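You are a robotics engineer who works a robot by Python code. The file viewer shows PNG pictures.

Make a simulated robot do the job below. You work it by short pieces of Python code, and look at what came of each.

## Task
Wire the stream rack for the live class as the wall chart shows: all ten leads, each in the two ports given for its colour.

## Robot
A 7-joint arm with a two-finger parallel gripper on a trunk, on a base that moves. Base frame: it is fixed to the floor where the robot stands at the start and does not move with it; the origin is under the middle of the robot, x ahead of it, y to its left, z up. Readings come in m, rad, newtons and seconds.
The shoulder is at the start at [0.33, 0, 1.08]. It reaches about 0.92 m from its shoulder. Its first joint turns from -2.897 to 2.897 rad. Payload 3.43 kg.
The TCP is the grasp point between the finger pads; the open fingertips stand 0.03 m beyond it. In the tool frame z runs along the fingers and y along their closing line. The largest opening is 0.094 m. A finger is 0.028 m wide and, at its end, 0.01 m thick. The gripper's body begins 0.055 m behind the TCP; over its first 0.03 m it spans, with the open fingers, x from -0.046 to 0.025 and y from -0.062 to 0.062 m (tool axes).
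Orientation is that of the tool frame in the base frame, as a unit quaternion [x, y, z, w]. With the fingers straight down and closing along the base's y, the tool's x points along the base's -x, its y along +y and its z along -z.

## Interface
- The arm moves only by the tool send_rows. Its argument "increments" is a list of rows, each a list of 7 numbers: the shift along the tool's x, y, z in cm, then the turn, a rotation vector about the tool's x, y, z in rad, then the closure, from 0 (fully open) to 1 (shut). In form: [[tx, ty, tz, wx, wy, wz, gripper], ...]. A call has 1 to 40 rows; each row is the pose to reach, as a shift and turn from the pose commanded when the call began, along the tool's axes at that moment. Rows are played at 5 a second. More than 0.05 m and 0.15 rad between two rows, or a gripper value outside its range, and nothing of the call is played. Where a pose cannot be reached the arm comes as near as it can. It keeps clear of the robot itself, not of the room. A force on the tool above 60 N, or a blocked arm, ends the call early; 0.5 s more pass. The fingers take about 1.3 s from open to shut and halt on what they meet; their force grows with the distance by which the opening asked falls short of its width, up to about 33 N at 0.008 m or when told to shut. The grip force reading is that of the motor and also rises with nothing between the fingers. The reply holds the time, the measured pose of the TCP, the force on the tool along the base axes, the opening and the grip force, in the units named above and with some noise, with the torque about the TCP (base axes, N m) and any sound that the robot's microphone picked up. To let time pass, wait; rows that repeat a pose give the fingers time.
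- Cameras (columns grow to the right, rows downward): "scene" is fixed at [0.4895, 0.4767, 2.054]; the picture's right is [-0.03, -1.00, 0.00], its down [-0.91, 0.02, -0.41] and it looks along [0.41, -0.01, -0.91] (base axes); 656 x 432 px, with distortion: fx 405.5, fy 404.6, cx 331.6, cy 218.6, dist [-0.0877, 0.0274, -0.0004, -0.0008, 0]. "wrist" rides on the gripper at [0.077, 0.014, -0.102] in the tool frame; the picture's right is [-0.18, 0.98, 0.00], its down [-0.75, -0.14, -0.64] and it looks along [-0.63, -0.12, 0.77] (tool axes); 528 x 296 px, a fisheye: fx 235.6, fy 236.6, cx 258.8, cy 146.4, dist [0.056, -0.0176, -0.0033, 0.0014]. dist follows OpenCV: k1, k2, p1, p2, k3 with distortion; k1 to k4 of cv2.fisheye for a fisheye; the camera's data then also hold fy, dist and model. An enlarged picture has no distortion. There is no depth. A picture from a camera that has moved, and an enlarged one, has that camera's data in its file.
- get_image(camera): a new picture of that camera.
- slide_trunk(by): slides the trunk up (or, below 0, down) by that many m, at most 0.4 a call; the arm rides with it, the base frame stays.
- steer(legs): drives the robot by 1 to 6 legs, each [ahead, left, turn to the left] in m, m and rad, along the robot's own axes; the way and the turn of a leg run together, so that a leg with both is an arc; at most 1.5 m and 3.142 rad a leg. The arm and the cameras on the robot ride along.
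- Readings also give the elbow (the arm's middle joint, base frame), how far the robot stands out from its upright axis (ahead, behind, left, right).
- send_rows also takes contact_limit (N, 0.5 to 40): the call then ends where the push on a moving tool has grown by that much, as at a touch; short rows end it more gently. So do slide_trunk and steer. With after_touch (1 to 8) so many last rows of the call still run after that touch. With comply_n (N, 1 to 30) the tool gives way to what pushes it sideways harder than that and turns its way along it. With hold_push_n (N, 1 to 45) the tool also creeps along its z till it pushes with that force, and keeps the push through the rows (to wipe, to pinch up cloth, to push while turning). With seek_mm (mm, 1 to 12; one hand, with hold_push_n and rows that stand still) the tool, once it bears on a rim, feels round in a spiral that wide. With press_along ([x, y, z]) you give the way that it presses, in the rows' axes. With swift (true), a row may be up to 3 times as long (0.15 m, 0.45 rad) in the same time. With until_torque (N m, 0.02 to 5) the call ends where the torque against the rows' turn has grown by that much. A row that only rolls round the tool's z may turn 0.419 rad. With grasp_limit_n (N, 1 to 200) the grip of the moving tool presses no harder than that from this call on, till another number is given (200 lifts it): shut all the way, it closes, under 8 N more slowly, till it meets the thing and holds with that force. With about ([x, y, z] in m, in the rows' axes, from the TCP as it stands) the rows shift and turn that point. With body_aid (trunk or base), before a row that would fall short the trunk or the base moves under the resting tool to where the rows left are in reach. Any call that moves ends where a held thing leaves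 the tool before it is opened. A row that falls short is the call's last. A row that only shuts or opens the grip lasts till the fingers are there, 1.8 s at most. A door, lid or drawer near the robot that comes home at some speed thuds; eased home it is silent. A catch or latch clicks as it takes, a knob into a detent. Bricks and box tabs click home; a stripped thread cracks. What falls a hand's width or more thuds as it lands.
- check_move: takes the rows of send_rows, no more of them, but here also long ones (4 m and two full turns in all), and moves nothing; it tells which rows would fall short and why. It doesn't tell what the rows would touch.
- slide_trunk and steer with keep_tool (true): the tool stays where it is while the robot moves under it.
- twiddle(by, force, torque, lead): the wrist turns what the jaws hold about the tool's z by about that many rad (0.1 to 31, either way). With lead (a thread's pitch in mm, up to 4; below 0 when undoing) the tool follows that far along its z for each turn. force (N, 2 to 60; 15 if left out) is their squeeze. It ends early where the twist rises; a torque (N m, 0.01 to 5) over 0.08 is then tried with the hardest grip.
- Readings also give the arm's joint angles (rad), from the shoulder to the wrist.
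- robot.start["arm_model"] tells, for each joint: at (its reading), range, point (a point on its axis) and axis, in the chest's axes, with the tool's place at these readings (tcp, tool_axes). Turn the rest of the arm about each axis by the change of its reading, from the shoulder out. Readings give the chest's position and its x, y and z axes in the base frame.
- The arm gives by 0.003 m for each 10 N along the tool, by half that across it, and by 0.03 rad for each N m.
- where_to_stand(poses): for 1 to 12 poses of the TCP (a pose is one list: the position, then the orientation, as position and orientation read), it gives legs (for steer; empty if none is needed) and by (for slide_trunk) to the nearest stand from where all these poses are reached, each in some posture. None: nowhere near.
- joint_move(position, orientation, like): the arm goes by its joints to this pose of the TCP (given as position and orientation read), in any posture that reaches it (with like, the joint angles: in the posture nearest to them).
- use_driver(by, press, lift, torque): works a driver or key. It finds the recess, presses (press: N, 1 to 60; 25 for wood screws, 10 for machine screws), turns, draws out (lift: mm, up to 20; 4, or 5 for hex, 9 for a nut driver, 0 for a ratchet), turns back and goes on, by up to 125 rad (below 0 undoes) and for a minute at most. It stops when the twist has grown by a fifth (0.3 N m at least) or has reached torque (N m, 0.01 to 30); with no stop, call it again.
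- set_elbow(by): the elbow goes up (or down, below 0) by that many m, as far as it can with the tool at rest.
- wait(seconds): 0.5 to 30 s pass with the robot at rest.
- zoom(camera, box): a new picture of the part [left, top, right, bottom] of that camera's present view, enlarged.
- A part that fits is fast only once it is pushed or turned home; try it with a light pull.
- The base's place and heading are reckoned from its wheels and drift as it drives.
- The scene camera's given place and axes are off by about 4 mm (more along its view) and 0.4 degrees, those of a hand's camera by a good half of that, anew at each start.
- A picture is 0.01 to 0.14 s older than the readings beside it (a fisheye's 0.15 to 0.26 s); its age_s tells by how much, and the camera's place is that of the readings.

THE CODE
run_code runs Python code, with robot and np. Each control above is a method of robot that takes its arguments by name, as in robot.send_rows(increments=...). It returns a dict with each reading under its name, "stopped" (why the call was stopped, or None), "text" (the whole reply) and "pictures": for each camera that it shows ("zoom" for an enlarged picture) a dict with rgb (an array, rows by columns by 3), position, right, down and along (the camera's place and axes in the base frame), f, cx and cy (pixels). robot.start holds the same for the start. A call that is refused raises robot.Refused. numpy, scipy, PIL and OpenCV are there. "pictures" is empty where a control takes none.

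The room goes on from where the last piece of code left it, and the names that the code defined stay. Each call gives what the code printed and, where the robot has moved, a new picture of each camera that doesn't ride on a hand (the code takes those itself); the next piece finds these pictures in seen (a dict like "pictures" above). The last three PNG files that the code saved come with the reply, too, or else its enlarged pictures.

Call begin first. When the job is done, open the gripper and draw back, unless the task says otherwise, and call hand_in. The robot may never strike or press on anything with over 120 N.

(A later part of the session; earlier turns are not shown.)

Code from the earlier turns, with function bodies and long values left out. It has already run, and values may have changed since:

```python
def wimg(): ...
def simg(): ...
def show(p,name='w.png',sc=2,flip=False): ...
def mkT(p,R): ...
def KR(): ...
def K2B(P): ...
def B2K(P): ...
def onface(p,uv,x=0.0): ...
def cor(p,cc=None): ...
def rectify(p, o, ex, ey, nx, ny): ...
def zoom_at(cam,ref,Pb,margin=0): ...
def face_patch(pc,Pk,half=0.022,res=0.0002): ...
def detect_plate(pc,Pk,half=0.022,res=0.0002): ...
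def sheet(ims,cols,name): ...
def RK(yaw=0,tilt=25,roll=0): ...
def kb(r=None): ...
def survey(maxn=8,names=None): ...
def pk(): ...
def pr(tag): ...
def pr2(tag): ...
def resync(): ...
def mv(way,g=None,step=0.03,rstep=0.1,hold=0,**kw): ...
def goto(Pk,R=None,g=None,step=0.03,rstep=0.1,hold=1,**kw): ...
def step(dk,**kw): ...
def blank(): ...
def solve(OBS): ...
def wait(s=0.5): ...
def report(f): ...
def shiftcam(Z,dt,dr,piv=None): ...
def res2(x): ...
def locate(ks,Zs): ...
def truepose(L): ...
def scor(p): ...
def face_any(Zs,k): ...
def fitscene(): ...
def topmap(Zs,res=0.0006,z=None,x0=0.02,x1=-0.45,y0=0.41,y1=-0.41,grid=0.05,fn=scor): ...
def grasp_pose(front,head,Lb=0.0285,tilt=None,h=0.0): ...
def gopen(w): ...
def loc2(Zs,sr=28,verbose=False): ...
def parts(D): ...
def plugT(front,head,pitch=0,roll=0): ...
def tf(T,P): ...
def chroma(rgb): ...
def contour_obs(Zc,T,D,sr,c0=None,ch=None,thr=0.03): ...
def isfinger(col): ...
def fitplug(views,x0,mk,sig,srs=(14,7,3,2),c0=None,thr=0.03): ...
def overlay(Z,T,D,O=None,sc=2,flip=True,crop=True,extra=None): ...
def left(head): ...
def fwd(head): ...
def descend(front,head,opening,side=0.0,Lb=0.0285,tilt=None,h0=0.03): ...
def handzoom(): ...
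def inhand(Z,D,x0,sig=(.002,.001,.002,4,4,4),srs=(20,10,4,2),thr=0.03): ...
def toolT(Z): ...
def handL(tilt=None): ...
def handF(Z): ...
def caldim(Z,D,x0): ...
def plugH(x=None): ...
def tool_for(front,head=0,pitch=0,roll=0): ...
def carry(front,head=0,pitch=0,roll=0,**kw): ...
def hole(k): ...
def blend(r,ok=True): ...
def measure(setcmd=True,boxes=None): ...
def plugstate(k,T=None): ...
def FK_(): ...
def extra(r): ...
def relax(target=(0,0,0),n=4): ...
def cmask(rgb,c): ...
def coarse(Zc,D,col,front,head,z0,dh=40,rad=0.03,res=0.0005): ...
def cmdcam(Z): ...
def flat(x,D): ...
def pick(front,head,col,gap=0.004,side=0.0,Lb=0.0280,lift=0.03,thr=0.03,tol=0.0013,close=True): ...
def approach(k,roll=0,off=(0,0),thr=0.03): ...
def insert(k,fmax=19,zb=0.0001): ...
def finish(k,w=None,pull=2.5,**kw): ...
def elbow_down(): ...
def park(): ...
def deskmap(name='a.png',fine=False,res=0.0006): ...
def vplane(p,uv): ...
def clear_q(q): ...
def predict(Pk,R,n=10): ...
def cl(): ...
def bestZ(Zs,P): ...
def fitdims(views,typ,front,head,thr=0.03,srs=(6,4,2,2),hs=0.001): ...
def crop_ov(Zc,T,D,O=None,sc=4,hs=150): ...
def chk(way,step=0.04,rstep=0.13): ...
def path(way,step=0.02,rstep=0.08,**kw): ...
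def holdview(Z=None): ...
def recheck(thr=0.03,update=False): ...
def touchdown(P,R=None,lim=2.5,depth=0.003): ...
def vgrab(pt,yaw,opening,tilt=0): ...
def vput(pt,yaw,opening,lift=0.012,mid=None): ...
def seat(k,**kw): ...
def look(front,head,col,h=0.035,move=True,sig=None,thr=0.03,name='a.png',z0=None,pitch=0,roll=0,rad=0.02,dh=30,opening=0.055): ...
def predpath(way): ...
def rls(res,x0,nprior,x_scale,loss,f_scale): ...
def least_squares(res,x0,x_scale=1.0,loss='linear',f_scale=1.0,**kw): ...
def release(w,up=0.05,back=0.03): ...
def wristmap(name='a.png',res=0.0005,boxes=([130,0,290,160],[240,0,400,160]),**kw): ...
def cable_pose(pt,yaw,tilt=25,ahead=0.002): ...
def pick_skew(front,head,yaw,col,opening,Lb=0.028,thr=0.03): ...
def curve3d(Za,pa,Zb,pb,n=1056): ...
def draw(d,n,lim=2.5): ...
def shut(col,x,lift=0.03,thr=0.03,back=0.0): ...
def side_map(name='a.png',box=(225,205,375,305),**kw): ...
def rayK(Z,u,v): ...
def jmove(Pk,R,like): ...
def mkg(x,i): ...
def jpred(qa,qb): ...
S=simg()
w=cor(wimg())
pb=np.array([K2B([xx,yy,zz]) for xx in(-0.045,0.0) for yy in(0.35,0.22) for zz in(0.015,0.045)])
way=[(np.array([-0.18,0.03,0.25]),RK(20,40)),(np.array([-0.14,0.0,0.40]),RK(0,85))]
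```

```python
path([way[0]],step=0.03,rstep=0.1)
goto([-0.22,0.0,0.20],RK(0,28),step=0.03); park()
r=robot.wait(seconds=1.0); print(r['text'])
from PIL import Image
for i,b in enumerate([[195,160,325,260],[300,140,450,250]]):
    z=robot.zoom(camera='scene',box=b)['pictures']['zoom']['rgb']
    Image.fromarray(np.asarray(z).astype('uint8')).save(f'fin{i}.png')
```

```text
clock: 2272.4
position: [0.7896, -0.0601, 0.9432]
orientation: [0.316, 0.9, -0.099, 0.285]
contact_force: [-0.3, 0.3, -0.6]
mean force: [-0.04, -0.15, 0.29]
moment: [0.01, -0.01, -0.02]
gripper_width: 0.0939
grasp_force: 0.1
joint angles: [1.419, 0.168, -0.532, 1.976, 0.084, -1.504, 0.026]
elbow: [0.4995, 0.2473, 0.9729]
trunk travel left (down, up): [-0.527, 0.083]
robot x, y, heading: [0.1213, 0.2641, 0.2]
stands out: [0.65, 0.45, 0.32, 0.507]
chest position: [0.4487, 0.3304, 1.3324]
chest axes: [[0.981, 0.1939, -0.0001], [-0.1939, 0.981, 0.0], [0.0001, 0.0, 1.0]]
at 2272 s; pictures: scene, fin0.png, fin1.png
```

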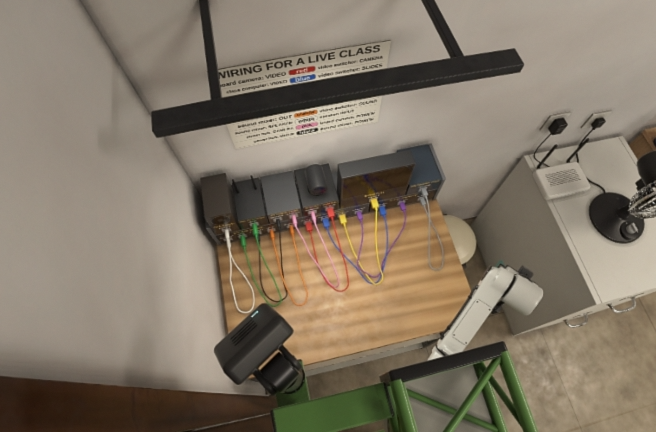

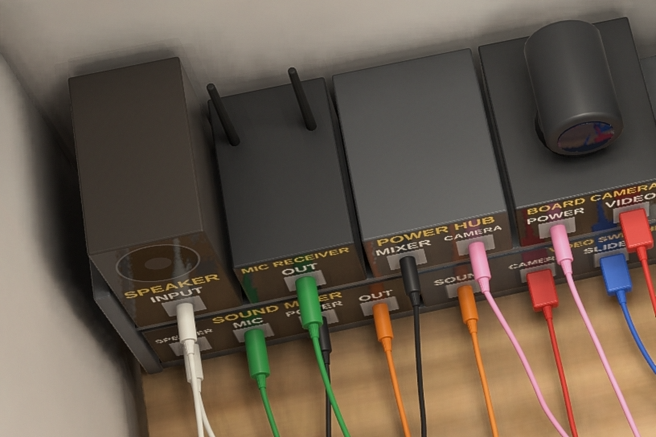

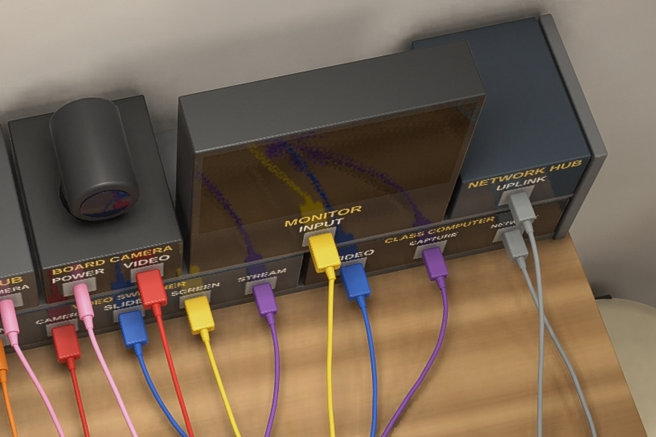

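Request:
hand_in()

```text
Handed in.
```

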